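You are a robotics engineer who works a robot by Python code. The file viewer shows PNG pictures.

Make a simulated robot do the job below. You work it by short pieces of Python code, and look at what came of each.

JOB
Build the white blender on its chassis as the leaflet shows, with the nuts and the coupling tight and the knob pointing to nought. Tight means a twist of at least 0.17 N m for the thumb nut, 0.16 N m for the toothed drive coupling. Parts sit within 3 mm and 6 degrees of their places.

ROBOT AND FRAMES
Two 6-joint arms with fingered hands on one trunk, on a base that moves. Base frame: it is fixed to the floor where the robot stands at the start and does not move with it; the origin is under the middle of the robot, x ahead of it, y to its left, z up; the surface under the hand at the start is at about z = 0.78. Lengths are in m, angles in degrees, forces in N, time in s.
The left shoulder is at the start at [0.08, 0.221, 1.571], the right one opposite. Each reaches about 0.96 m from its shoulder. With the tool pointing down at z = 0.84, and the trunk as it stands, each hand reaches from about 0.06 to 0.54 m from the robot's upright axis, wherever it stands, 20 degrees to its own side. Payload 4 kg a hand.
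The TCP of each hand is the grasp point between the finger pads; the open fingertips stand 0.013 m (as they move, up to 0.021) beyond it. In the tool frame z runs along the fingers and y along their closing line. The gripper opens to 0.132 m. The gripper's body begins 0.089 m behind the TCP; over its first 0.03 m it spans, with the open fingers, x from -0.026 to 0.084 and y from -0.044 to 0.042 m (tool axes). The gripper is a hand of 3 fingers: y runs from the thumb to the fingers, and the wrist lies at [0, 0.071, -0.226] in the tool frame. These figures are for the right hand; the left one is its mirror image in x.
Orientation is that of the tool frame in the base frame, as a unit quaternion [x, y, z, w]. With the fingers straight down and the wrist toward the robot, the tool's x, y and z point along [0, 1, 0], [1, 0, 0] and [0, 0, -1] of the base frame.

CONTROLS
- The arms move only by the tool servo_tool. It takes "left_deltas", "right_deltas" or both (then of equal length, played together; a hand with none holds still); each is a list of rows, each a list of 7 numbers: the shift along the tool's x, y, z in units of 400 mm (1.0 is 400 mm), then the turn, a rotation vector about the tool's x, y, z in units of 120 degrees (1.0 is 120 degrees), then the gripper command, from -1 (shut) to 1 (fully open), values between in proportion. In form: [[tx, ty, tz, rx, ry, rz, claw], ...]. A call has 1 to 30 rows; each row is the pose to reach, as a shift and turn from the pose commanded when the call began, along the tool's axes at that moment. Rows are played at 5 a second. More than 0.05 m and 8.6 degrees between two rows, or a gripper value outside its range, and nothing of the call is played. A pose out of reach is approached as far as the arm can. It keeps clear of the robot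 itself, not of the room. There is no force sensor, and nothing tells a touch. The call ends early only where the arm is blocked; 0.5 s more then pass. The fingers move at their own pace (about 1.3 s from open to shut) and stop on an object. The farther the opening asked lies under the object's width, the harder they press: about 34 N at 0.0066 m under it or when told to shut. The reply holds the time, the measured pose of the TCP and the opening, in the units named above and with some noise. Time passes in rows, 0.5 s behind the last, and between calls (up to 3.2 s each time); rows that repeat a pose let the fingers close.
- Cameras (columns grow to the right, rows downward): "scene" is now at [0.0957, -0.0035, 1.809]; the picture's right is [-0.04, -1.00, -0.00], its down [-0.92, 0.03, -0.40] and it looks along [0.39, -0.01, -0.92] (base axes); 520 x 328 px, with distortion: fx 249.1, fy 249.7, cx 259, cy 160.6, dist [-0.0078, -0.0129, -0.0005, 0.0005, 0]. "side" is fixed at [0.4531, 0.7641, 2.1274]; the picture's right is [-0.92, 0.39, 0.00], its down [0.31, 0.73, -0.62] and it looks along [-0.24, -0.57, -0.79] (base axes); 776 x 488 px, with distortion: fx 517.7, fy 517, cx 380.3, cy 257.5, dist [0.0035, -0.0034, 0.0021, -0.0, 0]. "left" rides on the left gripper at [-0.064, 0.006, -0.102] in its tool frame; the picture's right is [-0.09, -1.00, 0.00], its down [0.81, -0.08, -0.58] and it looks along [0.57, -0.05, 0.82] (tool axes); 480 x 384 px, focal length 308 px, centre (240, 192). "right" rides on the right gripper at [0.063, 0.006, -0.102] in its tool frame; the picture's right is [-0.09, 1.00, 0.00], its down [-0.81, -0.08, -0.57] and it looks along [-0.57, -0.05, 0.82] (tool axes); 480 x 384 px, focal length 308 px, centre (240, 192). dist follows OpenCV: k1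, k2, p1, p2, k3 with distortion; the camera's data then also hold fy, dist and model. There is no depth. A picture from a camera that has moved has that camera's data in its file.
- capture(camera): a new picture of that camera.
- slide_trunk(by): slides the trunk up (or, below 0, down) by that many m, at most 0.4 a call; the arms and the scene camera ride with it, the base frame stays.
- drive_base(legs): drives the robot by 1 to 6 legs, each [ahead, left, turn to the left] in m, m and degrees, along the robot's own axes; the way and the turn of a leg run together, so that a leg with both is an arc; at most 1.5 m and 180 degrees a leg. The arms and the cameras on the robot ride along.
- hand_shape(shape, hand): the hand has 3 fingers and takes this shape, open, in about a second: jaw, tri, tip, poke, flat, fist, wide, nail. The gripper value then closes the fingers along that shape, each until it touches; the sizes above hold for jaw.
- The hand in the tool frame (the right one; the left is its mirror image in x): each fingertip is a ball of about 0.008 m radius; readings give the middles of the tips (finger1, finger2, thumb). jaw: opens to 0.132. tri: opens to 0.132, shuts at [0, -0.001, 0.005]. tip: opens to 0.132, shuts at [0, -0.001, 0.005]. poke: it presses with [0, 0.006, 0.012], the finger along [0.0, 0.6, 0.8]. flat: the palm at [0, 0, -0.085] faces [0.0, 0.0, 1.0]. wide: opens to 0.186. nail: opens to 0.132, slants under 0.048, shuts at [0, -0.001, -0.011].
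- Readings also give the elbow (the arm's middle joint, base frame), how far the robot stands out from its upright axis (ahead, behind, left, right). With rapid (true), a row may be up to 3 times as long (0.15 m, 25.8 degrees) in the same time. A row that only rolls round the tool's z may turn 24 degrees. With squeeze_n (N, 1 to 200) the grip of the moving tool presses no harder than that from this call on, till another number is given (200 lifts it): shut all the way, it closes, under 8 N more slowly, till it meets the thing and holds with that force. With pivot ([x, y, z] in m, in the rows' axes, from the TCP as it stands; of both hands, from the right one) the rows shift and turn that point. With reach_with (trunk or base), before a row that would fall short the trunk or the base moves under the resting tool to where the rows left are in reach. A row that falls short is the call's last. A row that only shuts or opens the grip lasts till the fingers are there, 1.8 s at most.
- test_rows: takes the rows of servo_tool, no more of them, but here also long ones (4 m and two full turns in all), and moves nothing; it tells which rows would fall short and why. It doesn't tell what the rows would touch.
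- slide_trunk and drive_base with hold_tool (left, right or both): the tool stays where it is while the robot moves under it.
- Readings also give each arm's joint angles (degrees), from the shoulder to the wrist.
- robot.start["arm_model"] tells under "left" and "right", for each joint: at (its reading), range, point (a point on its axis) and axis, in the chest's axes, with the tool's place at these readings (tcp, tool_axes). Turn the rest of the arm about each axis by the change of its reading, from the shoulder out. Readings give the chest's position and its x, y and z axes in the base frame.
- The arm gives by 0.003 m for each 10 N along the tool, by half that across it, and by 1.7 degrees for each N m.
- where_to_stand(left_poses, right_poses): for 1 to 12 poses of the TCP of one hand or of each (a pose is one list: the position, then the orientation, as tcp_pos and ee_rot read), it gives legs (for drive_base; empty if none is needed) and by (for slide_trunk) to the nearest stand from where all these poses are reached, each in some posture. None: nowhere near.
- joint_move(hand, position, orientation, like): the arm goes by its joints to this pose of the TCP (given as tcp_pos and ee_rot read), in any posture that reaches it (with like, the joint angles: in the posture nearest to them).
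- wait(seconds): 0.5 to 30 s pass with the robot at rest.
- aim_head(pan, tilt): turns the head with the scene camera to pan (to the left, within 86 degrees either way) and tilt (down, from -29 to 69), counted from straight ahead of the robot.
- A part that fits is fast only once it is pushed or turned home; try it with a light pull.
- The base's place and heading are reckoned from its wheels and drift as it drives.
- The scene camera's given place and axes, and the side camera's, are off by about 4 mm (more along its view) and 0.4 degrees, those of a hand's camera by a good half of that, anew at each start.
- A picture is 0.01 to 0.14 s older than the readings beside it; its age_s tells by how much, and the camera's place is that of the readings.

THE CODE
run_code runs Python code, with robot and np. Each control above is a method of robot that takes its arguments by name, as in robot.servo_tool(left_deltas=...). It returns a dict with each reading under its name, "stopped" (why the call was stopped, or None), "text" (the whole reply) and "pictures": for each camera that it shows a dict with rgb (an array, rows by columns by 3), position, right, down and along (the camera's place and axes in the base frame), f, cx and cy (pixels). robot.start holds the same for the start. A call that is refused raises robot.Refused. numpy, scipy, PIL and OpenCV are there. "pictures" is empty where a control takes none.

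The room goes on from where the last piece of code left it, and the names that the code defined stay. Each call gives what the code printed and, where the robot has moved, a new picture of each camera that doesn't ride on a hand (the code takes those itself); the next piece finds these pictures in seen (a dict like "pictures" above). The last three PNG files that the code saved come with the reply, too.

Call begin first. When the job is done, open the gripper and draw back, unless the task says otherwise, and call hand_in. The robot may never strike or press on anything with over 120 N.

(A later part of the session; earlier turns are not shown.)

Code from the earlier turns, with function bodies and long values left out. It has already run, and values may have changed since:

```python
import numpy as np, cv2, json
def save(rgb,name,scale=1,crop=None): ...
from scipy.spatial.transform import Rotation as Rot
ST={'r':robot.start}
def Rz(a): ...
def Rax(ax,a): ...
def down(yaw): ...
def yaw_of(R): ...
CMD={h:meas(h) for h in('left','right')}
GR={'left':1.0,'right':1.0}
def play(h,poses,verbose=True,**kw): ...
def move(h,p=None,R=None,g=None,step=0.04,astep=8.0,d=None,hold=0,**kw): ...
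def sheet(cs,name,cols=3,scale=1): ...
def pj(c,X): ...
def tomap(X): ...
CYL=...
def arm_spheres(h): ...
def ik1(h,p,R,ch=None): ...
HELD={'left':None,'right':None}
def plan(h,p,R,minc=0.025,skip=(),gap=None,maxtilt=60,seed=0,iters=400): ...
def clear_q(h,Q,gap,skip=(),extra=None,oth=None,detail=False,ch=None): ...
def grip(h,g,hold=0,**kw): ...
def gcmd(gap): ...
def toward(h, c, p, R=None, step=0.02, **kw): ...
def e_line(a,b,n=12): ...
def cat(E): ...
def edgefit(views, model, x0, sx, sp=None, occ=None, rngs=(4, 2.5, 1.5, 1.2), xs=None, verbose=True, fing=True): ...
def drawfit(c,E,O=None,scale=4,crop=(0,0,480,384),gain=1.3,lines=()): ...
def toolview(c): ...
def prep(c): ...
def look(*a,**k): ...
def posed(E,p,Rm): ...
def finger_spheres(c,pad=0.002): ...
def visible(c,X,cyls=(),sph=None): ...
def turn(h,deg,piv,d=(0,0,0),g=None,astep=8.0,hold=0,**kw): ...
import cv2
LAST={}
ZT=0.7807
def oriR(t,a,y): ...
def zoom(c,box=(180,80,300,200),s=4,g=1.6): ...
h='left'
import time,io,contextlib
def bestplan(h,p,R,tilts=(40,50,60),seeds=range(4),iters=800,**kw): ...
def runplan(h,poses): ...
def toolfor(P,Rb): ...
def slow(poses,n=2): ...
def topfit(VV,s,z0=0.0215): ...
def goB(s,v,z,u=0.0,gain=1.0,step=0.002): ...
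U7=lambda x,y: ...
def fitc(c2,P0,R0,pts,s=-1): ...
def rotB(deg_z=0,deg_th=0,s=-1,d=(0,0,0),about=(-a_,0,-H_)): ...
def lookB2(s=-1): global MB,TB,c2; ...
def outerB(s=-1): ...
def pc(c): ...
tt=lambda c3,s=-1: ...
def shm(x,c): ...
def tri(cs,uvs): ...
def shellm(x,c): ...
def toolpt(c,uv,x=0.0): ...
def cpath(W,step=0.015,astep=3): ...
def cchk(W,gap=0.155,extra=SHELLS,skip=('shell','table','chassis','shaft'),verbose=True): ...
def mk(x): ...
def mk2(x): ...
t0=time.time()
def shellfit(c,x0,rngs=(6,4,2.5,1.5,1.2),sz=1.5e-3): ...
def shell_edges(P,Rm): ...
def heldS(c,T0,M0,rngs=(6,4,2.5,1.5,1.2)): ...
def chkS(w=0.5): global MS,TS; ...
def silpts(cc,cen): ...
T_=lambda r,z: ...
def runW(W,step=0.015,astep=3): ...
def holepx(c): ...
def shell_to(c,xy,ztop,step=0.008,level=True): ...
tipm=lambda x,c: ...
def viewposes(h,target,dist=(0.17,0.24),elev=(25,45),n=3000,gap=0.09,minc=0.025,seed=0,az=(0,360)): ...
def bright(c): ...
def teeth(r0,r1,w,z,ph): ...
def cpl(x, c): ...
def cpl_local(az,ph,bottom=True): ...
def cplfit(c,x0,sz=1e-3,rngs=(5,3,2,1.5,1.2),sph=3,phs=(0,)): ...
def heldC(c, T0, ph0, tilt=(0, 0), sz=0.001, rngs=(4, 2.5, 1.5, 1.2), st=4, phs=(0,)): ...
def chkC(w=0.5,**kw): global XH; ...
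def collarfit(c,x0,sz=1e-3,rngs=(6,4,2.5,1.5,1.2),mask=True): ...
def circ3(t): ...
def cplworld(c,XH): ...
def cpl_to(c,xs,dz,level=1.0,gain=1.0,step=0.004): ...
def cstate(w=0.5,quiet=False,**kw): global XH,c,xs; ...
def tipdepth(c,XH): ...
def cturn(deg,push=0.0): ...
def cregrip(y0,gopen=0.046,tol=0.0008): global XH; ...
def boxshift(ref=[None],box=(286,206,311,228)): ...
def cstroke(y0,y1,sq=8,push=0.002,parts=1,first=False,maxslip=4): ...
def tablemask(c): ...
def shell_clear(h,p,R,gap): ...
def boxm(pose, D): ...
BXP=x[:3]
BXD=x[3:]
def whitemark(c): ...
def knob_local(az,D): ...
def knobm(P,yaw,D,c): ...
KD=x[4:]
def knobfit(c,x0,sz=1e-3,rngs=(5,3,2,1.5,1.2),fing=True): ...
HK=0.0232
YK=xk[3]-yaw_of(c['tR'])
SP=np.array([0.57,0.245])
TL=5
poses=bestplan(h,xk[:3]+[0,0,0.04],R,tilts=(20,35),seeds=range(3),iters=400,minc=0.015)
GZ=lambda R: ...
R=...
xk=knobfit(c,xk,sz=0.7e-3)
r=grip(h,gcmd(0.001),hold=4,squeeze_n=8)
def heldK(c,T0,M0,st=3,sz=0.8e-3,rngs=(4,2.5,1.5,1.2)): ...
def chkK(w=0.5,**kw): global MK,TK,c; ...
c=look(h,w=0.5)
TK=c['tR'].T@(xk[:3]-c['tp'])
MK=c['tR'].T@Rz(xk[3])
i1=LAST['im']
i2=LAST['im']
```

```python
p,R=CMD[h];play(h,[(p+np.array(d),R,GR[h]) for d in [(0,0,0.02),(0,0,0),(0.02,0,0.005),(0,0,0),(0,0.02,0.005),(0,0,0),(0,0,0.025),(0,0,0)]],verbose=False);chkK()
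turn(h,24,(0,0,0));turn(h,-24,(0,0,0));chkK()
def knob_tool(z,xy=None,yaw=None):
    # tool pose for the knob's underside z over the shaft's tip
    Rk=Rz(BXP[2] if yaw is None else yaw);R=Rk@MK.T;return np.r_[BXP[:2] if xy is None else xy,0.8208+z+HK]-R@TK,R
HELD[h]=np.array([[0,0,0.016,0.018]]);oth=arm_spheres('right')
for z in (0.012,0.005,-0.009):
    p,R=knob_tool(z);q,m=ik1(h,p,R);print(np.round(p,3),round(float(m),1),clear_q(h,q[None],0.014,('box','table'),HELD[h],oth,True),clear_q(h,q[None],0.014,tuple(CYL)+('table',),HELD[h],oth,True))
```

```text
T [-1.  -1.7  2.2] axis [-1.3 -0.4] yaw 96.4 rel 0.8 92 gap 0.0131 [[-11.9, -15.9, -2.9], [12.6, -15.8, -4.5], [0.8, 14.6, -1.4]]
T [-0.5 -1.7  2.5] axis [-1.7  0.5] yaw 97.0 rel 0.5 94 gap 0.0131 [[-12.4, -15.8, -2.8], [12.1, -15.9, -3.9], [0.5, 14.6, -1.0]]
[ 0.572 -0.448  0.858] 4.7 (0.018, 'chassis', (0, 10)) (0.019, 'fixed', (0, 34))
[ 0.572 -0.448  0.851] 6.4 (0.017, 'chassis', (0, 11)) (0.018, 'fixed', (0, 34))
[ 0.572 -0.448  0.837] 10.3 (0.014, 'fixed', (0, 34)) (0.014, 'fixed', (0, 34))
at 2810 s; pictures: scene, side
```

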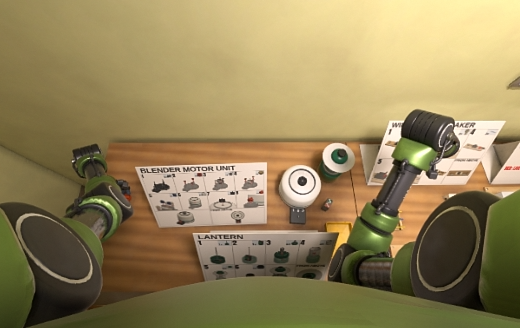

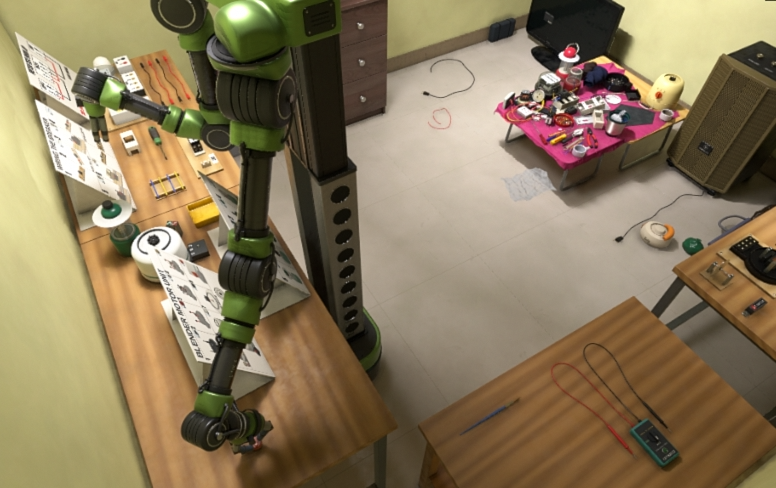

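```python
P=c['tp']+c['tR']@TK;move(h,d=(0,0,ZT+HK-P[2]-0.0005),step=0.003,verbose=False);chkK();print(np.round(c['tp']+c['tR']@TK,4),np.round((c['tp']-CMD[h][0])*1000,1))
grip(h,gcmd(0.024),hold=1)
p,R=CMD[h];dR=Rax(R[:,0],-2.0 if (R@[0,-1,0]*0+Rax(R[:,0],-2.0)@R@[0,-0.015,0])[2]<(R@[0,-0.015,0])[2] else 2.0)
move(h,p+[0,0,-0.0015],dR@R,step=0.001,verbose=False)
c=look(h,w=0.5);xk=knobfit(c,np.r_[(c['tp']+c['tR']@TK)[:2],ZT+HK,96.5],sz=0.7e-3);print(np.round(xk,4),[np.round(Rz(xk[3]).T@(c['tp']+c['tR']@t-xk[:3])*1000,1).tolist() for t in c['tips']])
r=grip(h,gcmd(0.001),hold=4,squeeze_n=12)
c=look(h,w=0.5);TK=c['tR'].T@(xk[:3]-c['tp']);MK=c['tR'].T@Rz(xk[3]);chkK()
move(h,d=(0,0,0.012),step=0.003,verbose=False);chkK()
p,R=CMD[h];play(h,[(p+np.array(d),R,GR[h]) for d in [(0,0,0.02),(0,0,0),(0.02,0,0.005),(0,0,0),(0,0.02,0.005),(0,0,0),(0,0,0.025),(0,0,0)]],verbose=False);chkK();save(LAST['im'],'a.png')
```

```text
T [-1.  -1.6  2. ] axis [-1.4 -0.3] yaw 96.8 rel 0.7 92 gap 0.0131 [[-11.9, -15.8, -3.1], [12.6, -15.8, -4.6], [0.8, 14.6, -1.6]]
[0.5655 0.2441 0.8039] [ 1.3 -0.5 -2.1]
[ 0.5633  0.245   0.8049 91.0006] [[-9.0, -25.0, -4.8], [14.6, -21.5, -6.0], [-1.9, 17.7, -5.4]]
T [-1.  -3.5  0.2] axis [0.9 0.1] yaw 97.5 rel 0.1 45 gap 0.0137 [[-11.1, -18.3, -3.8], [12.5, -18.8, -5.3], [0.1, 11.9, -4.6]]
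T [-1.4 -3.   1.1] axis [ 1.3 -2.4] yaw 101.1 rel -3.5 49 gap 0.0137 [[-11.9, -17.1, -2.5], [11.6, -19.1, -5.1], [1.2, 12.4, -3.8]]
T [-1.2 -2.7  1.5] axis [ 1.1 -2.9] yaw 103.8 rel -6.3 54 gap 0.0137 [[-12.8, -16.1, -1.9], [10.5, -19.3, -4.7], [1.7, 12.7, -3.4]]
at 2822 s; pictures: scene, side, a.png
```

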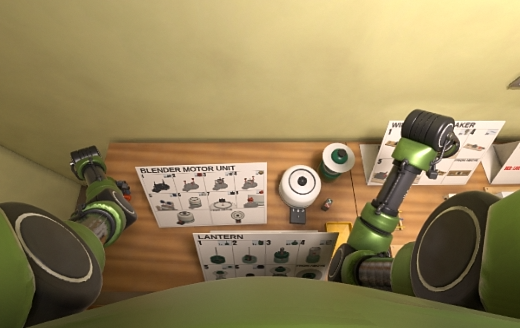

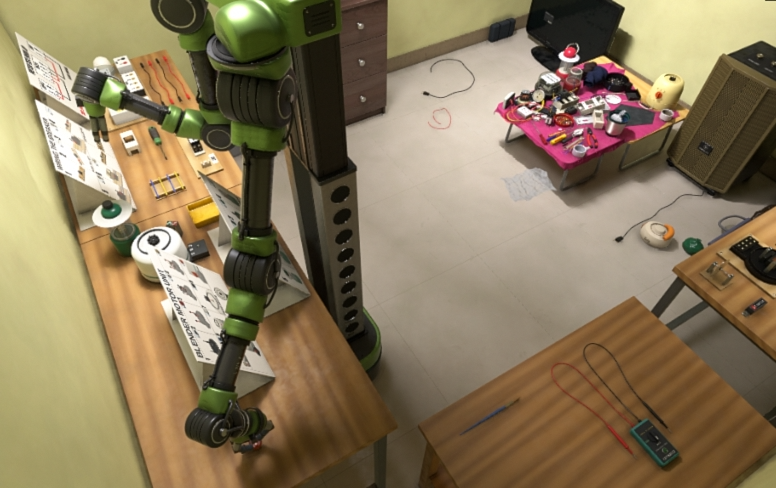

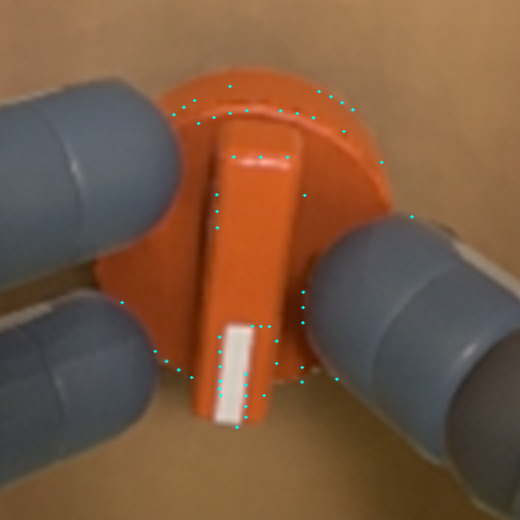

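```python
c=look(h,w=0.5);TK=np.array([-0.0008,-0.001,0.001]);MK=c['tR'].T@Rz(96.5)
chkK(rngs=(6,4,2.5,1.5,1.2),st=1.5);chkK(st=2);save(LAST['im'],'a.png',1.3)
```

```text
T [-1.  -1.2  1.7] axis [-1.6  0.4] yaw 95.1 rel 2.3 88 gap 0.0137 [[-10.3, -16.3, -3.1], [13.3, -15.8, -4.4], [-0.3, 14.4, -2.7]]
T [-0.9 -1.2  1.8] axis [-1.6  0.5] yaw 95.0 rel 2.4 90 gap 0.0137 [[-10.4, -16.3, -3.0], [13.3, -15.8, -4.2], [-0.3, 14.3, -2.6]]
at 2823 s; pictures: scene, side, a.png
```

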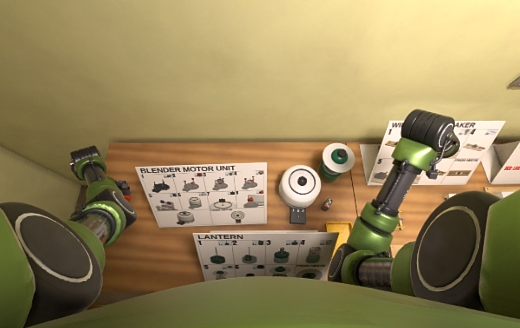

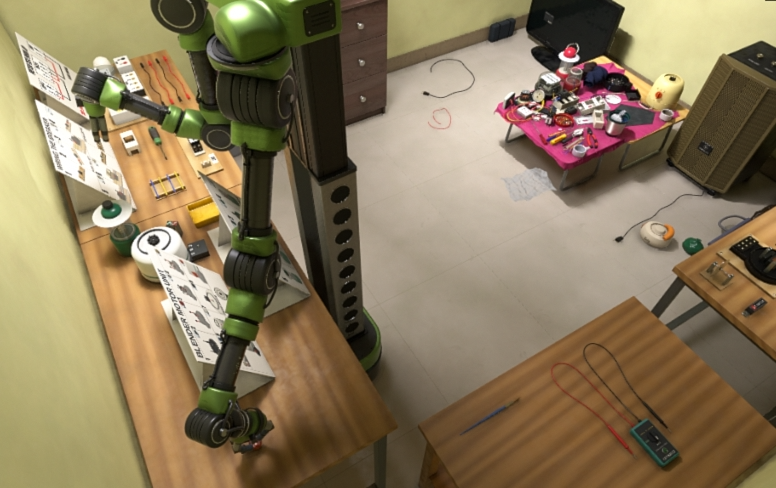

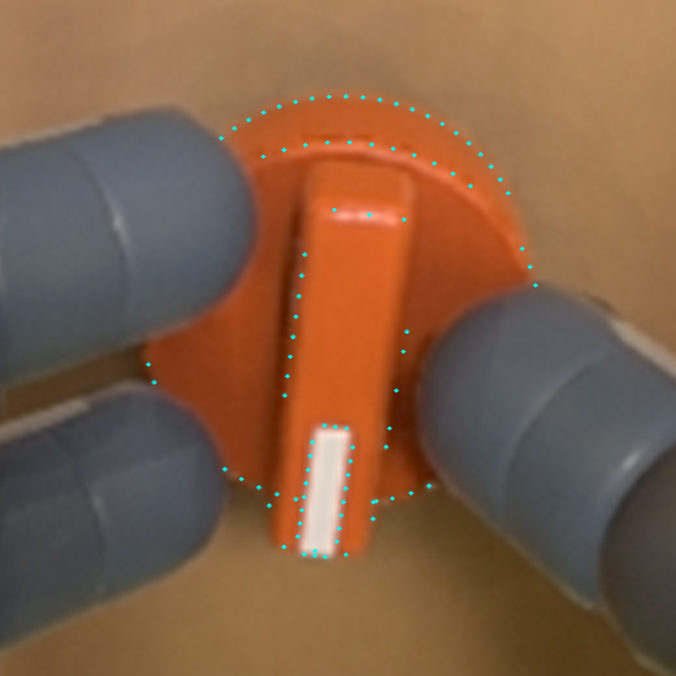

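```python
move(h,d=(0,0,0.03),step=0.01,verbose=False)
p,R=knob_tool(0.012);q,m=ik1(h,p,R);print(np.round(p,3),round(float(m),1),clear_q(h,q[None],0.014,(),HELD[h],oth,True))
t0=time.time();poses=bestplan(h,p,R,tilts=(25,35,45),seeds=range(5),iters=700,minc=0.02,skip=('box',));print(time.time()-t0)
print([np.round(x[0],2).tolist() for x in poses[::2]])
```

```text
[ 0.572 -0.447  0.858] 5.0 (0.004, 'box', (0, 35))
Traceback (most recent call last):
  File "code361", line 3, in <module>
    t0=time.time();poses=bestplan(h,p,R,tilts=(25,35,45),seeds=range(5),iters=700,minc=0.02,skip=('box',));print(time.time()-t0)
                         ~~~~~~~~^^^^^^^^^^^^^^^^^^^^^^^^^^^^^^^^^^^^^^^^^^^^^^^^^^^^^^^^^^^^^^^^^^^^^^^^^
  File "code266", line 14, in bestplan
    if best is None: raise RuntimeError('no path')
                     ^^^^^^^^^^^^^^^^^^^^^^^^^^^^^
RuntimeError: no path
at 2825 s; pictures: scene, side
```

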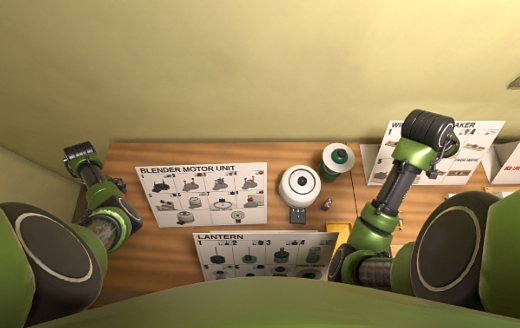

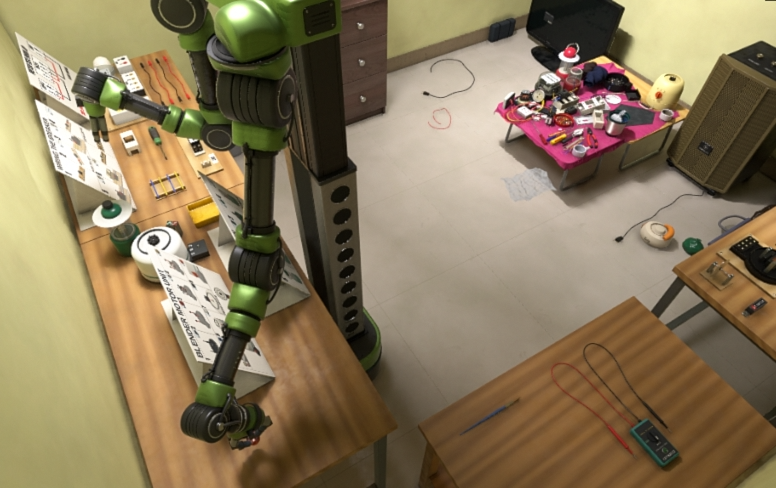

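```python
pmid,Rmid=np.array([0.69,-0.44,0.98]),down(220);q,m=ik1(h,pmid,Rmid);print(np.round(q),m,clear_q(h,q[None],0.014,(),HELD[h],oth,True))
t0=time.time();posesA=bestplan(h,pmid,Rmid,tilts=(25,35,45),seeds=range(4),iters=600,minc=0.025);print(time.time()-t0)
print([np.round(x[0],2).tolist() for x in posesA[::2]])
keep=CMD[h];CMD[h]=(pmid,Rmid);best=None
for mt in (30,45):
    for sd in range(6):
        try:
            ps=plan(h,p,R,minc=0.018,skip=('box',),maxtilt=mt,seed=sd,iters=700)
            if best is None or len(ps)<len(best): best=ps
        except RuntimeError as e: print(e)
    if best: break
CMD[h]=keep;posesB=best
print([np.round(x[0],2).tolist() for x in posesB])
```

```text
[-60.  19.   0.  78. -40. -96. -94.] 19.487154496791348 (0.028, 'arm', (0, 31))
plan left: 27 rows, clear (0.022, 'table', (0, 35)) goal q [-60.  19.   0.  78. -40. -96. -94.] max tilt 20
3.373687267303467
[[0.6, 0.23, 0.86], [0.66, 0.2, 0.87], [0.71, 0.16, 0.89], [0.75, 0.11, 0.91], [0.79, 0.06, 0.92], [0.81, 0.0, 0.94], [0.83, -0.06, 0.96], [0.84, -0.12, 0.97], [0.84, -0.18, 0.98], [0.83, -0.24, 0.99], [0.81, -0.29, 1.0], [0.78, -0.35, 1.0], [0.74, -0.4, 0.99], [0.69, -0.44, 0.98]]
plan left: 13 rows, clear (0.017, 'chassis', (97, 10)) goal q [ -65.   23.    0.   50.  -15. -110.  -30.] max tilt 23
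plan left: 16 rows, clear (0.017, 'chassis', (112, 10)) goal q [ -65.   23.    0.   50.  -15. -110.  -30.] max tilt 24
no path
plan left: 19 rows, clear (0.018, 'arm', (43, 31)) goal q [ -65.   23.    0.   50.  -15. -110.  -30.] max tilt 23
plan left: 19 rows, clear (0.017, 'chassis', (132, 10)) goal q [ -65.   23.    0.   50.  -15. -110.  -30.] max tilt 23
plan left: 12 rows, clear (0.017, 'chassis', (69, 10)) goal q [ -65.   23.    0.   50.  -15. -110.  -30.] max tilt 23
[[0.69, -0.44, 0.99], [0.7, -0.45, 0.99], [0.7, -0.45, 1.0], [0.69, -0.48, 0.99], [0.67, -0.49, 0.97], [0.66, -0.51, 0.96], [0.64, -0.52, 0.95], [0.62, -0.52, 0.93], [0.6, -0.5, 0.91], [0.58, -0.48, 0.89], [0.57, -0.46, 0.86], [0.57, -0.45, 0.86]]
at 2825 s; pictures: none, as the robot has not moved
```

```python
runplan(h,slow(posesA));chkK(st=1.5);i1=LAST['im']
assert TK[2]<0.0035
runplan(h,slow(posesB,3));chkK(st=1.5)
def boxfit(c,rngs=(6,4,2.5,1.5,1.2)):
    cc=dict(c);cc['mask']=np.array([[TK[0],TK[1],TK[2]+z,0.018] for z in(0.012,0.022)]+[[TK[0]+x,TK[1],TK[2],0.006] for x in(-0.012,0,0.012)])
    x,cs,O,sd=edgefit([cc],lambda x,c:boxm(x,BXD)+posed([e_line((-0.021,s*0.0292,0.8095),(-0.012,s*0.0292,0.8095),8) for s in(1,-1)],np.r_[x[:2],0],Rz(x[2])),BXP,[2e-3,2e-3,1],rngs=rngs,verbose=False);LAST['bn']=O[0][2].sum();return x
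xb_=boxfit(c);print(np.round(xb_,4),LAST['bn'],np.round(BXP,4))
save(np.hstack([drawfit(c,boxm(xb_,BXD),None,5,(160,70,330,240),2.0),zoom(c,(160,70,330,240),5,2.0)]),'a.png')
```

```text
T [-0.4 -1.2  1.7] axis [-4.8  2. ] yaw -55.2 rel 5.1 70 gap 0.0137 [[-11.0, -15.1, -3.3], [13.3, -13.9, -4.0], [-1.0, 14.0, -1.6]]
T [-0.3 -1.  -0.3] axis [ 3.8 -3.4] yaw 0.1 rel 5.7 85 gap 0.0136 [[-10.7, -15.3, -5.6], [13.4, -15.9, -4.2], [-1.3, 13.9, -4.1]]
[ 0.571  -0.4455  3.117 ] 100 [ 0.5708 -0.4462  3.2574]
at 2850 s; pictures: scene, side, a.png
```

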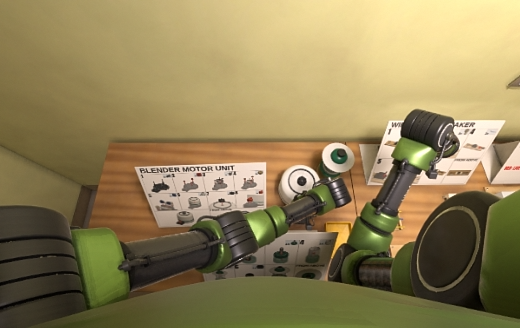

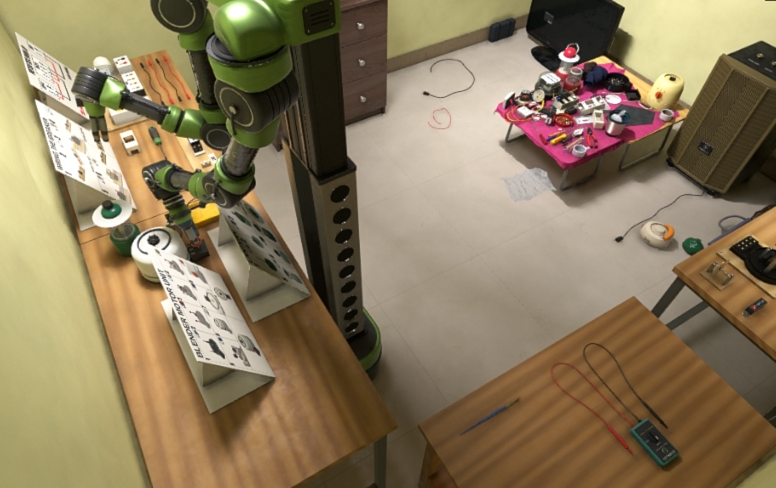

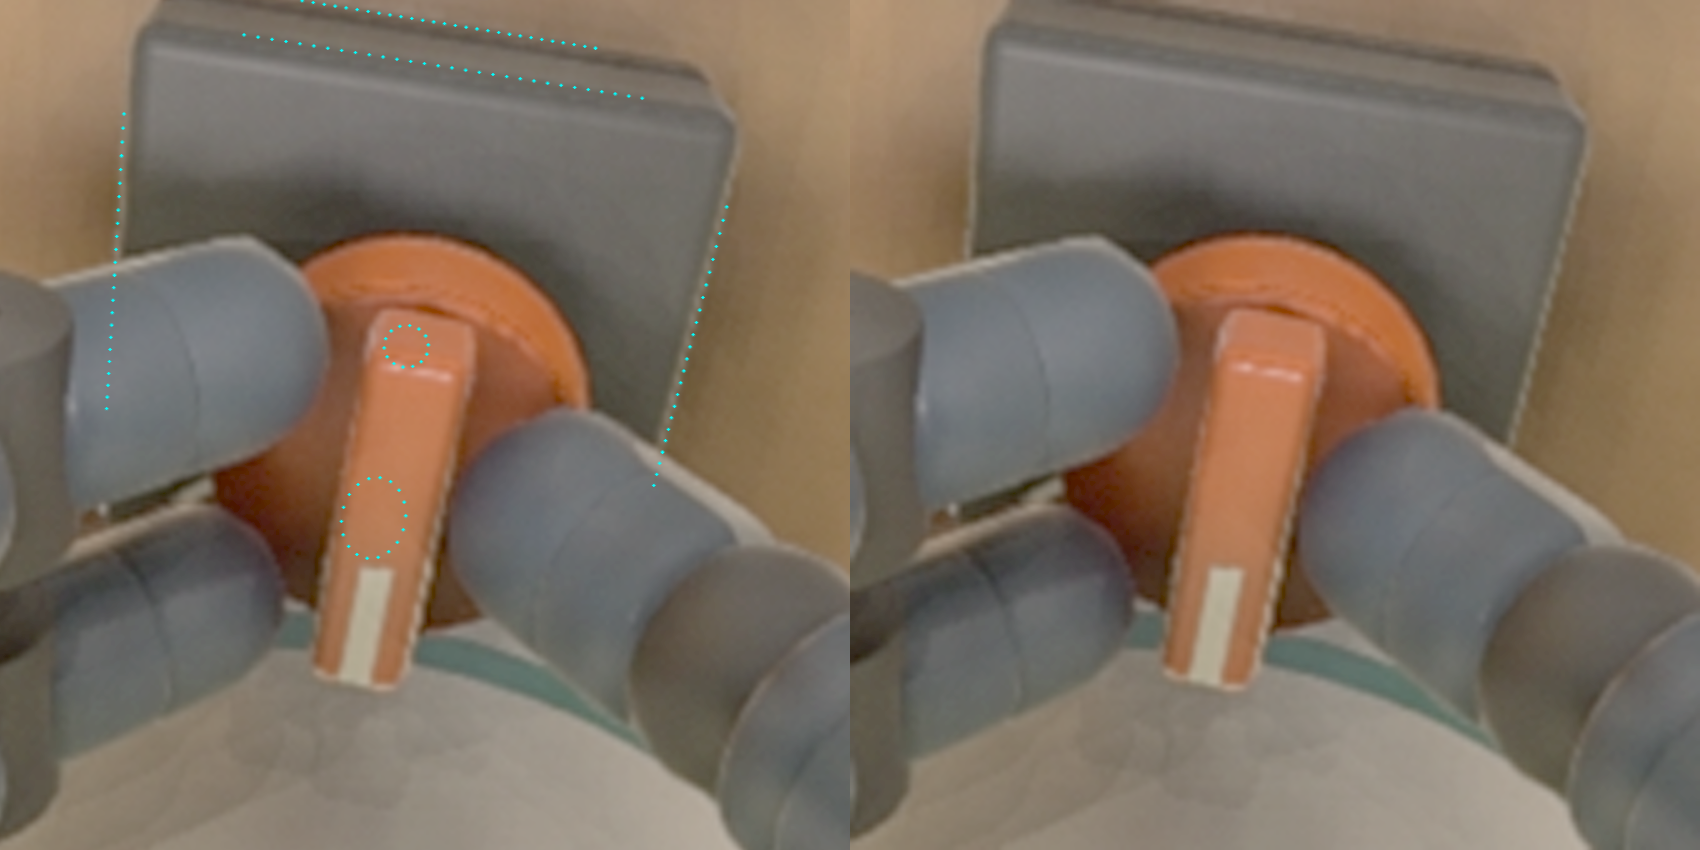

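```python
L=[LAST['im']];T1,M1=TK.copy(),MK.copy()
for i in range(2):
    TK,MK=heldK(c,TK,MK,st=4,rngs=(2.5,1.5,1.2));Mw=c['tR']@MK;print(np.round(TK*1000,1),np.round(np.degrees(Mw[:2,2]),1),np.degrees(np.arctan2(Mw[1,0],Mw[0,0])),LAST['n'])
L.append(LAST['im'])
T2,M2=heldK(c,np.array([-0.0009,-0.0012,0.0015]),c['tR'].T@Rz(1.5),st=1.5);Mw=c['tR']@M2;print(np.round(T2*1000,1),np.round(np.degrees(Mw[:2,2]),1),np.degrees(np.arctan2(Mw[1,0],Mw[0,0])),LAST['n']);L.append(LAST['im'])
sheet(L,'a.png',3,1.1)
```

```text
[-0.3 -1.  -0.6] [ 4.  -3.4] 0.13576703561724926 92
[-0.4 -1.  -0.7] [ 4.  -3.3] 0.12457453342307419 90
[-1.1 -1.1 -0.5] [ 1.6 -3.2] -0.3348015072864829 80
at 2850 s; pictures: a.png
```

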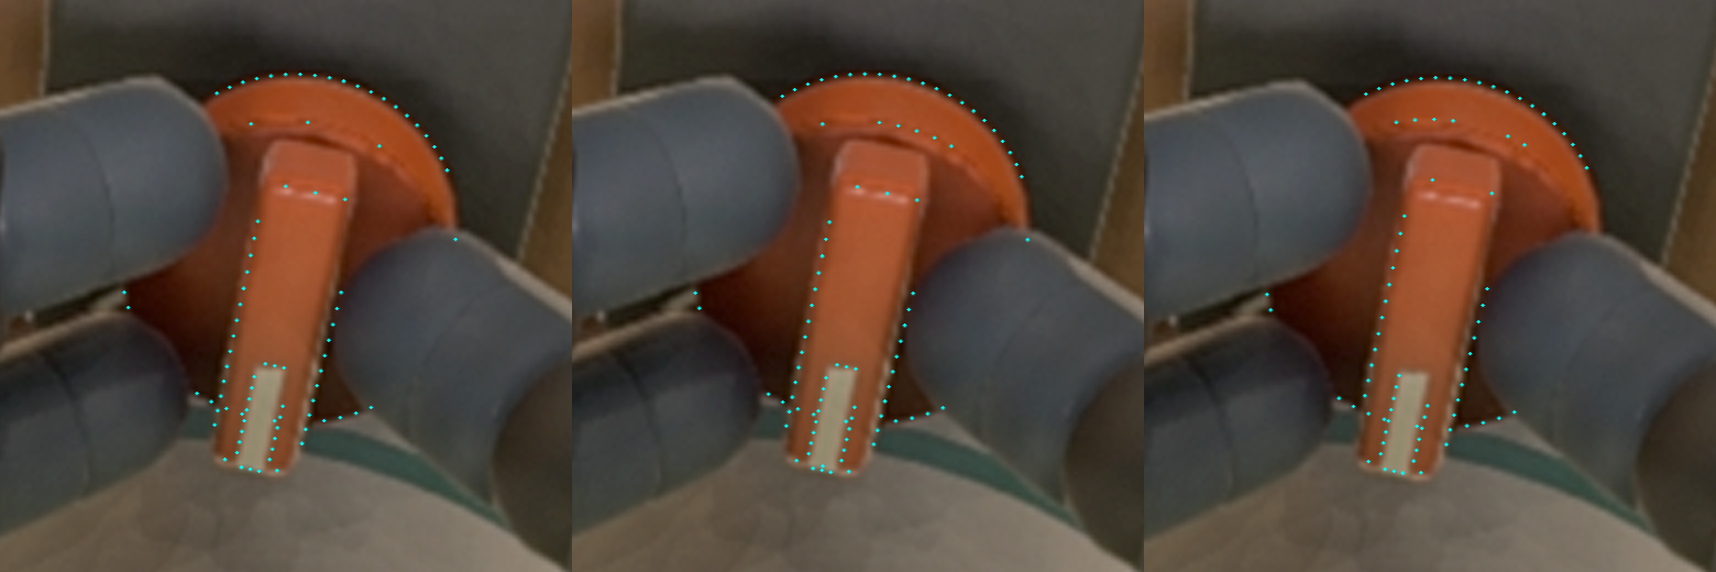

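```python
TK=np.array([-0.0006,-0.001,-0.0006]);chkK(st=1.5)
def knob_to(c,xb_,dz,level=1.0,gain=1.0,step=0.003,dry=False):
    P=c['tp']+c['tR']@TK;Mw=c['tR']@MK;B=P-Mw[:,2]*HK;w=Rot.from_matrix(Rz(xb_[2])@Mw.T).as_rotvec();dR=Rot.from_rotvec(w*[level,level,1 if level else 0]).as_matrix();tgt=np.r_[xb_[:2],0.8208+dz]
    p,R=CMD[h];p1=p+gain*(tgt-B)+(dR-np.eye(3))@(c['tp']-B);q,m=ik1(h,p1,dR@R)
    print('under-tip',np.round(Rz(xb_[2]).T@(B-np.r_[xb_[:2],0.8208])*1000,1),'err deg',np.round(-np.degrees(w),1),'| next: marg %.1f'%m,clear_q(h,q[None],0.014,('box','table'),None,oth,True))
    if not dry: move(h,p1,dR@R,step=step,astep=1.5,verbose=False)
xb_=boxfit(c)
knob_to(c,xb_,-0.009,level=0.8,dry=True)
knob_to(c,xb_,0.006,level=0.8)
chkK(st=1.5);xb_=boxfit(c);print(np.round(xb_,4),LAST['bn'])
knob_to(c,xb_,0.0025,level=0)
chkK(st=1.5);xb_=boxfit(c);print(np.round(xb_,4),LAST['bn']);knob_to(c,xb_,-0.009,level=0,dry=True)
save(np.hstack([drawfit(c,boxm(xb_,BXD),None,4,(160,70,330,240),2.0),cv2.resize(LAST['im'],(680,680))]),'a.png')
```

```text
T [-0.5 -1.  -0.8] axis [ 3.9 -3.3] yaw 0.1 rel 5.7 87 gap 0.0136 [[-10.4, -15.3, -6.1], [13.6, -15.8, -4.7], [-1.1, 14.0, -4.6]]
under-tip [-0.   0.2 14.1] err deg [ 3.2  4.  -3.2] | next: marg 10.1 (0.006, 'fixed', (0, 34))
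under-tip [-0.   0.2 14.1] err deg [ 3.2  4.  -3.2] | next: marg 6.7 (0.01, 'fixed', (0, 34))
T [-0.7 -0.9 -1.1] axis [ 1.  -0.5] yaw 2.0 rel 6.7 84 gap 0.0136 [[-10.0, -15.4, -6.5], [14.1, -15.5, -5.0], [-1.1, 14.0, -4.9]]
[ 0.571  -0.4457  3.2771] 92
under-tip [-2.3 -0.   6.3] err deg [ 0.5  1.  -1.3] | next: marg 7.7 (0.01, 'fixed', (0, 34))
T [-0.5 -0.9 -0.8] axis [ 1.2 -0.7] yaw 2.3 rel 6.4 90 gap 0.0136 [[-10.3, -15.4, -6.1], [13.8, -15.6, -4.6], [-1.2, 14.0, -4.7]]
[ 0.5712 -0.4462  3.294 ] 99
under-tip [1.4 0.5 3.1] err deg [ 0.7  1.2 -1. ] | next: marg 10.4 (0.007, 'fixed', (0, 34))
at 2853 s; pictures: scene, side, a.png
```

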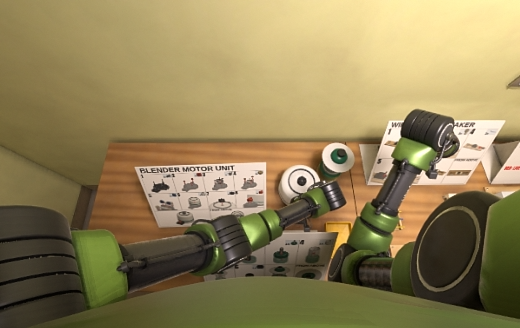

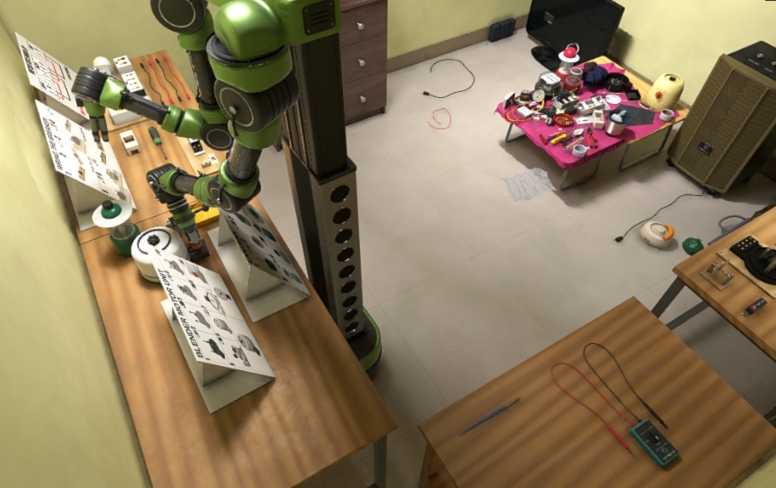

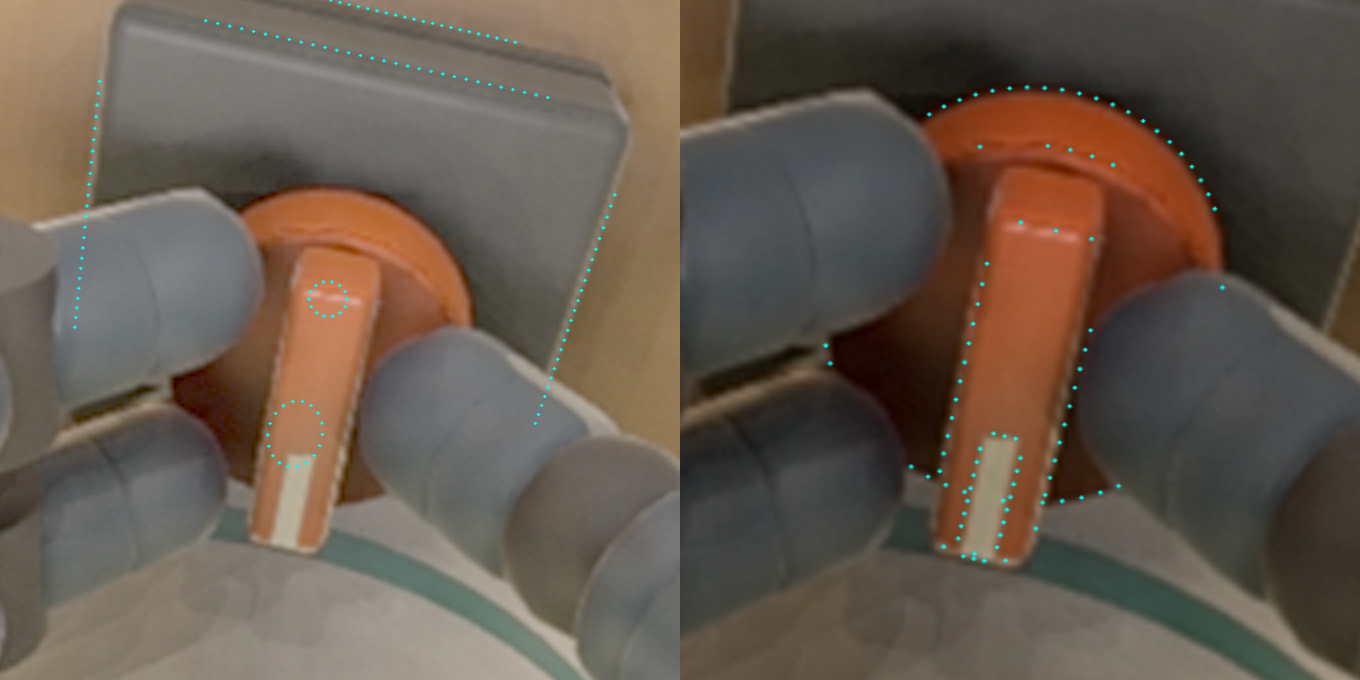

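```python
def kstate(quiet=False):
    global xb_,TK,MK,c
    c=look(h,w=0.5);TK,MK=heldK(c,TK,MK,st=1.5,sz=0.5e-3);xb_=boxfit(c,rngs=(4,2.5,1.5,1.2));P=c['tp']+c['tR']@TK;Mw=c['tR']@MK;B=P-Mw[:,2]*HK
    e=Rz(xb_[2]).T@(B-np.r_[xb_[:2],0.8208])*1000
    if not quiet: print('under-tip',np.round(e,1),'axis',np.round(np.degrees(Mw[:2,2]),1),'yaw err %.1f'%(np.degrees(np.arctan2(Mw[1,0],Mw[0,0]))-xb_[2]),'T',np.round(TK*1000,1),'arm',np.round((c['tp']-CMD[h][0])*1000,1),'box',np.round(xb_*[1000,1000,1],1),LAST['n'],LAST['bn'],ST['r'][h+'_finger_gap'])
    return e
turn(h,1.0,(0,0,0));e=kstate()
for i in range(5):
    d=np.array([-0.4-e[0],-e[1]])
    if np.abs(d).max()<0.5: break
    move(h,d=Rz(xb_[2])@np.r_[0.55*d*1e-3,-0.0003],verbose=False);e=kstate()
L=[]
for i in range(4):
    move(h,d=(0,0,-0.0013),step=0.0007,verbose=False);e=kstate();L.append(LAST['im'])
sheet(L[-3:],'a.png',3)
```

```text
under-tip [ 1.2 -0.2  2.6] axis [ 2.4 -0.6] yaw err 0.0 T [-0.  -0.9 -0.7] arm [-0.3 -0.4 -0.1] box [ 570.5 -445.4    3.3] 89 95 0.0136
under-tip [ 0.1 -0.   1.9] axis [ 3.1 -0.4] yaw err 0.4 T [ 0.1 -0.9 -0.7] arm [-0.3 -1.3 -0.4] box [ 570.6 -446.4    3.3] 88 95 0.0136
under-tip [0.2 2.  1.5] axis [ 5.2 -2.6] yaw err 2.2 T [ 0.6 -0.8 -1. ] arm [-0.5 -0.4  0.1] box [ 569.9 -446.6    3.1] 79 100 0.0137
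under-tip [-0.1  1.6  1.5] axis [ 4.8 -3.4] yaw err 2.9 T [ 0.5 -0.8 -0.9] arm [-0.9 -1.   1.4] box [ 570.  -446.6    3.2] 88 93 0.0137
under-tip [-0.   1.6  1.4] axis [ 5.  -3.7] yaw err 3.6 T [ 0.6 -0.6 -0.9] arm [-0.7 -1.   2.6] box [ 570.2 -446.6    3.3] 87 95 0.0131
under-tip [0.  1.5 1.4] axis [ 5.1 -3.5] yaw err 3.7 T [ 0.6 -0.6 -0.9] arm [-0.6 -1.   3.9] box [ 570.2 -446.6    3.3] 84 98 0.0132
at 2860 s; pictures: scene, side, a.png
```

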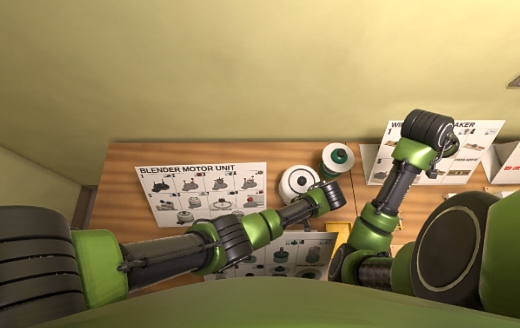

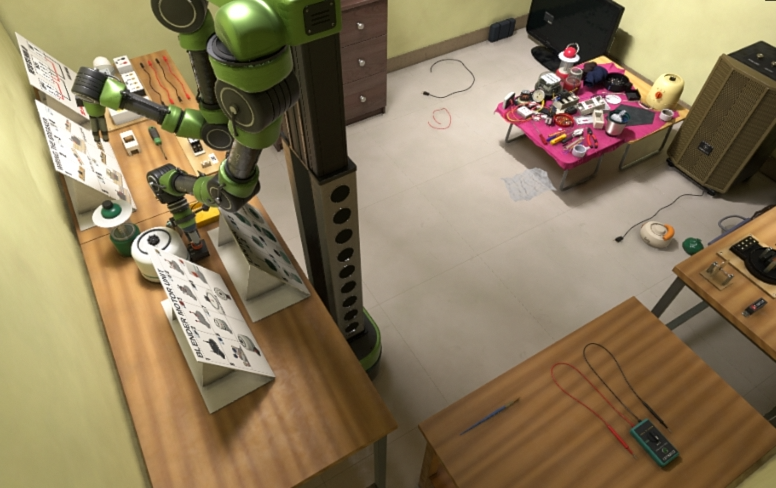

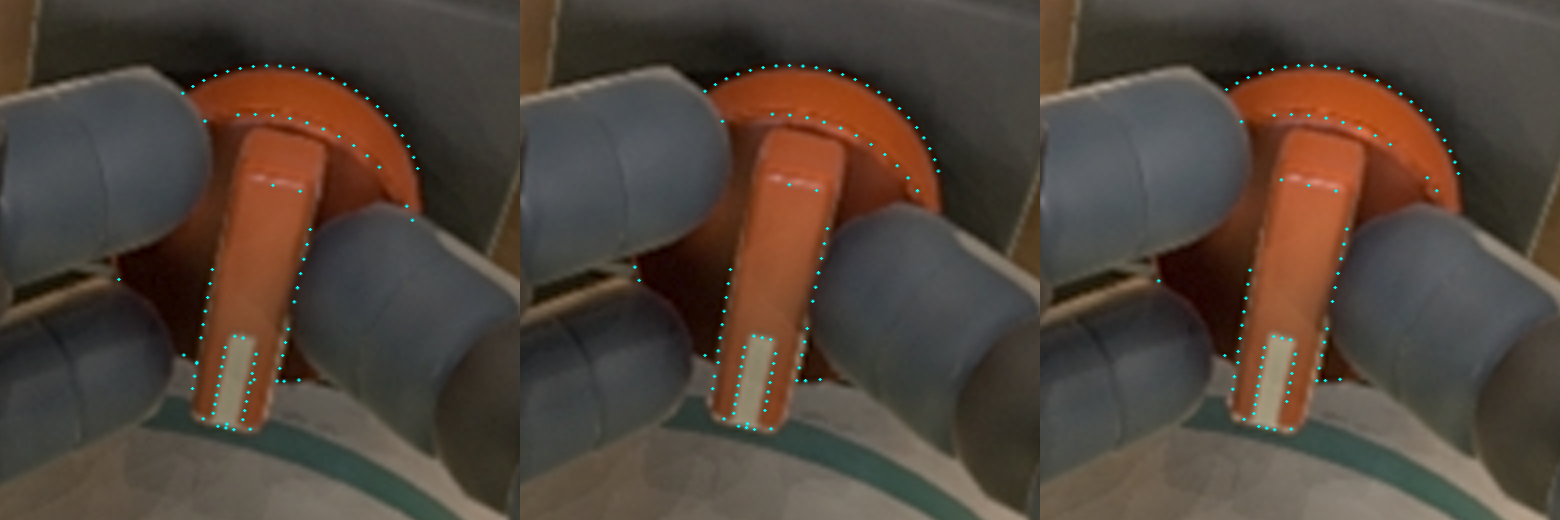

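```python
move(h,d=(0,0,0.0075),step=0.002,verbose=False);e=kstate();e=kstate()
print([np.round(MK.T@(t-TK)*1000,1).tolist() for t in c['tips']])
knob_to(c,xb_,-0.009,level=0.7,dry=True)
save(np.hstack([drawfit(c,boxm(xb_,BXD),None,4,(160,70,330,240),2.0),cv2.resize(LAST['im'],(680,680))]),'a.png')
```

```text
under-tip [-1.4  1.5  4.3] axis [ 5.  -3.5] yaw err 2.1 T [ 0.5 -0.6 -0.9] arm [-1.5 -0.8 -0.7] box [ 570.6 -446.3    3.5] 86 96 0.0131
under-tip [-1.4  1.4  4.3] axis [ 5.1 -3.2] yaw err 2.5 T [ 0.5 -0.6 -0.9] arm [-1.5 -0.8 -0.7] box [ 570.6 -446.3    3. ] 88 95 0.0131
[[-11.2, -14.7, -4.7], [12.7, -14.4, -4.1], [-0.5, 11.1, -4.2]]
under-tip [-1.4  1.4  4.3] err deg [3.3 5.1 2.4] | next: marg 11.4 (0.001, 'fixed', (0, 34))
at 2862 s; pictures: scene, side, a.png
```

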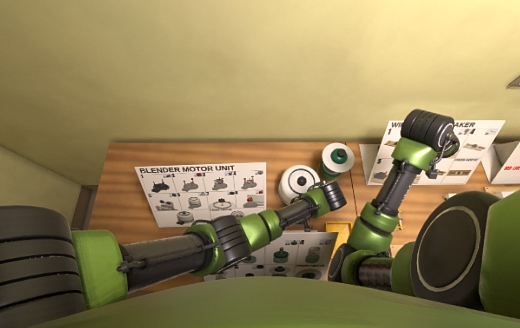

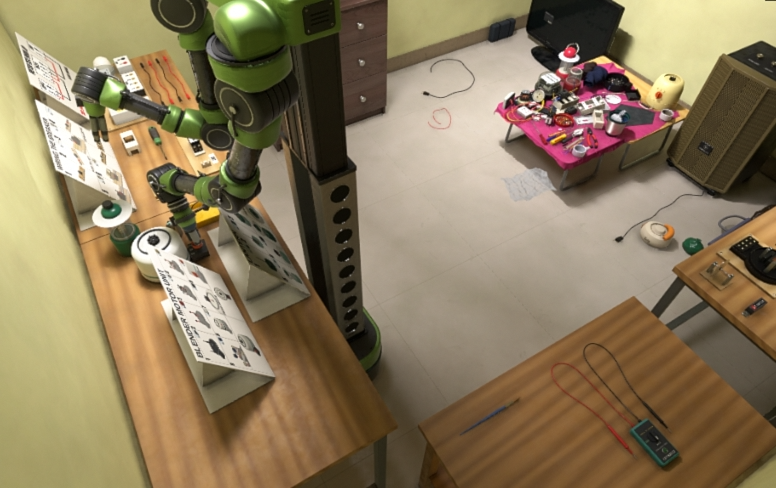

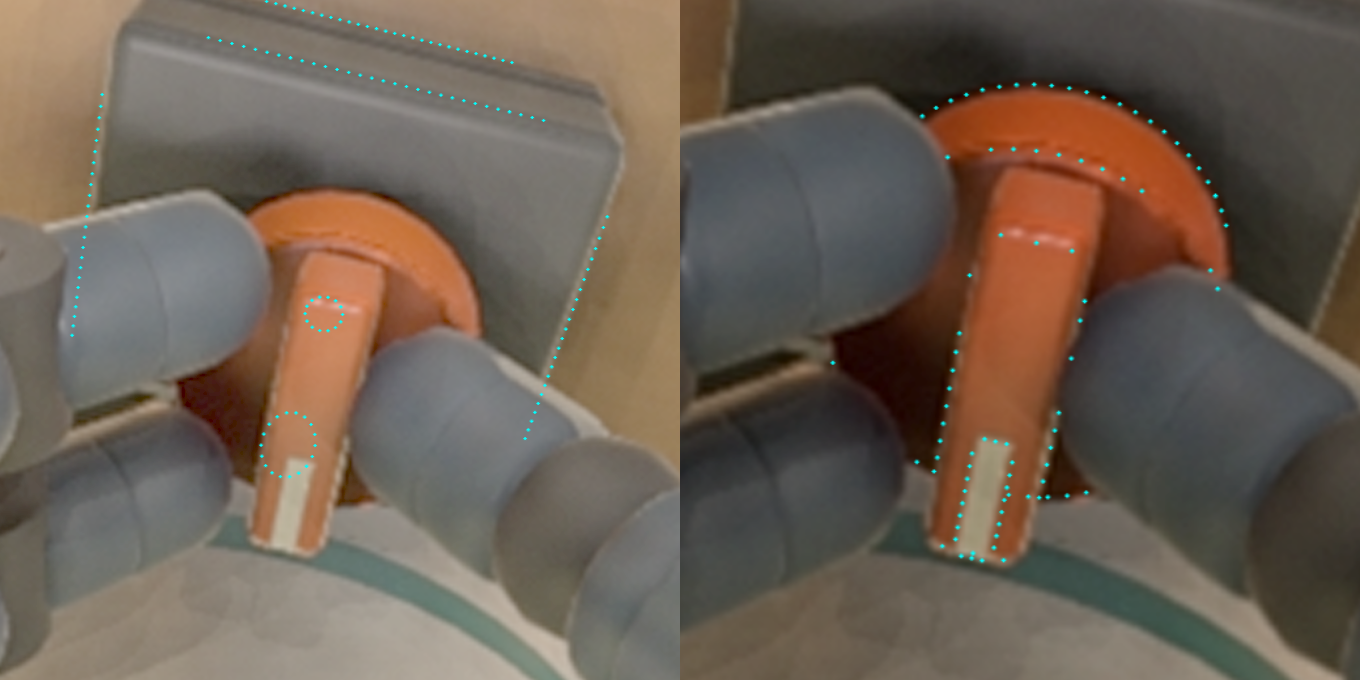

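```python
def krot(wdeg):
    P=c['tp']+c['tR']@TK;Mw=c['tR']@MK;B=P-Mw[:,2]*HK;dR=Rot.from_rotvec(Rz(xb_[2])@np.radians(wdeg)).as_matrix();p,R=CMD[h]
    move(h,p+(dR-np.eye(3))@(c['tp']-B),dR@R,step=0.002,astep=1,verbose=False)
krot([-3.3,-1.0,-2.3]);e=kstate()
def kcentre(zt,tu=-0.9,n=6,tol=0.45):
    global e
    for i in range(n):
        d=np.array([tu-e[0],-e[1]]);dz=min(-0.0002,(zt-e[2])*1e-3*0.6)
        if np.abs(d).max()<tol and e[2]<zt+0.5: break
        move(h,d=Rz(xb_[2])@np.r_[0.55*d*1e-3,dz],verbose=False);e=kstate()
kcentre(2.2)
p,R=CMD[h];q,m=ik1(h,p+[0,0,-0.010],R);print(m,clear_q(h,q[None],0.014,('box','table'),None,oth,True))
```

```text
under-tip [-0.1  2.1  4.9] axis [ 3.7 -0.6] yaw err 0.5 T [ 0.6 -0.5 -0.7] arm [-0.1 -0.1  0.1] box [ 570.9 -446.3    3.5] 91 90 0.0131
under-tip [0.1 0.4 1.8] axis [ 3.8 -0.5] yaw err 0.6 T [ 0.6 -0.6 -0.7] arm [ 0.3 -0.7 -1.3] box [ 570.6 -446.3    3.1] 85 94 0.0131
under-tip [-0.2  0.4  1.8] axis [ 3.7 -0.5] yaw err 0.1 T [ 0.6 -0.6 -0.9] arm [ 0.5 -0.1 -1.3] box [ 570.5 -446.1    3.4] 85 87 0.0131
under-tip [-1.5 -0.7  3.1] axis [ 3.5 -0.5] yaw err 0.4 T [ 0.4 -0.6 -1.1] arm [-0.2 -0.4  0. ] box [ 570.7 -445.4    3.1] 83 90 0.0131
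under-tip [-1.3 -0.7  3.3] axis [ 3.2 -0.4] yaw err 0.4 T [ 0.3 -0.6 -1.2] arm [-0.6 -0.8  0.6] box [ 570.4 -445.4    3.2] 80 96 0.0131
under-tip [-1.5  0.6  1.7] axis [ 3.3 -0.4] yaw err 0.4 T [ 0.3 -0.6 -1.2] arm [-0.7 -0.6 -0.3] box [ 570.7 -446.1    3.2] 79 89 0.0131
under-tip [-0.7 -0.1  1.5] axis [ 2.7 -0.5] yaw err 0.7 T [ 0.1 -0.6 -1.3] arm [ 0.4 -0.2 -0.4] box [ 571.4 -445.4    3. ] 82 91 0.0131
11.360306596741964 (0.005, 'fixed', (0, 34))
at 2870 s; pictures: scene, side
```

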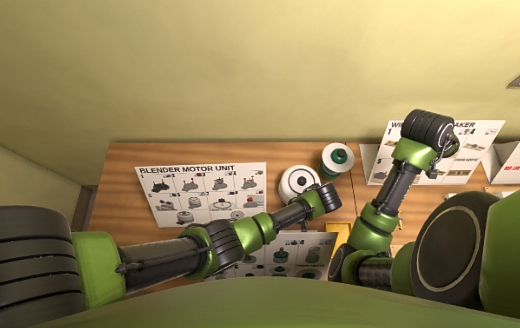

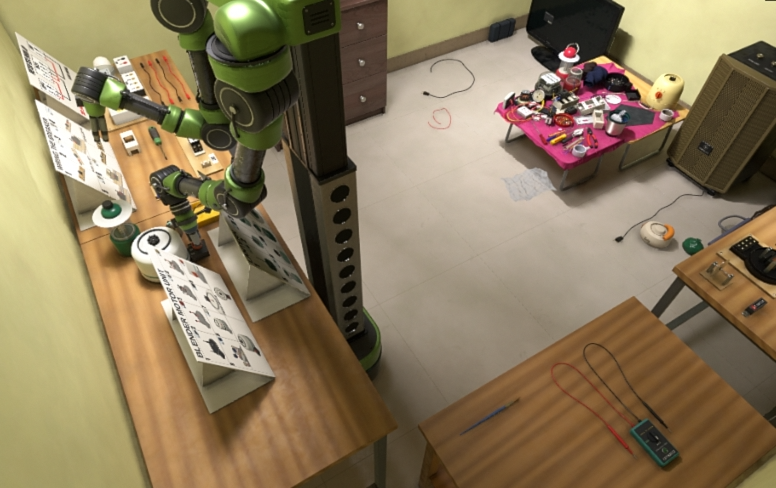

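```python
L=[]
for i in range(7):
    move(h,d=(0,0,-0.0012),step=0.0006,verbose=False);e=kstate();L.append(LAST['im'])
    if (c['tp']-CMD[h][0])[2]>0.0018 or LAST['n']<60: break
sheet(L[-3:],'a.png',3)
```

```text
under-tip [-1.6  0.2 -0. ] axis [ 4.4 -0.6] yaw err -1.4 T [ 0.2  0.1 -1. ] arm [-1.   0.4 -0.6] box [ 570.3 -445.7    3.2] 72 93 0.0119
under-tip [-1.7 -0.3 -0.8] axis [ 5.1 -1.5] yaw err 1.4 T [ 0.3  0.5 -0.9] arm [-0.4  0.6 -0.1] box [ 570.8 -445.     3.2] 79 91 0.0119
under-tip [-1.9 -0.3 -2.8] axis [ 5.  -1.3] yaw err 1.7 T [ 0.4  0.6 -0.7] arm [-1.4  1.  -0.7] box [ 570.2 -444.8    3.2] 79 86 0.0119
under-tip [-1.9 -0.2 -3.5] axis [ 5.  -1.3] yaw err 1.7 T [ 0.5  0.6 -0.4] arm [-0.4  0.1  0.1] box [ 571.4 -445.7    3.3] 73 90 0.0119
under-tip [-1.2 -0.4 -5.8] axis [ 4.6 -1.3] yaw err 1.7 T [ 0.7  0.5 -0.1] arm [-0.2  0.2 -0.7] box [ 571.2 -445.4    3.3] 76 90 0.0119
under-tip [-1.2 -0.4 -5.9] axis [ 4.7 -1.3] yaw err 2.1 T [0.7 0.5 0. ] arm [-0.1  0.2  0.5] box [ 571.3 -445.4    3.2] 77 92 0.0119
under-tip [-1.6 -0.6 -6.7] axis [ 4.3 -1.2] yaw err 2.2 T [1.  0.4 0.3] arm [-1.4 -0.9  1.3] box [ 570.8 -446.1    3.1] 77 85 0.0119
at 2878 s; pictures: scene, side, a.png
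```

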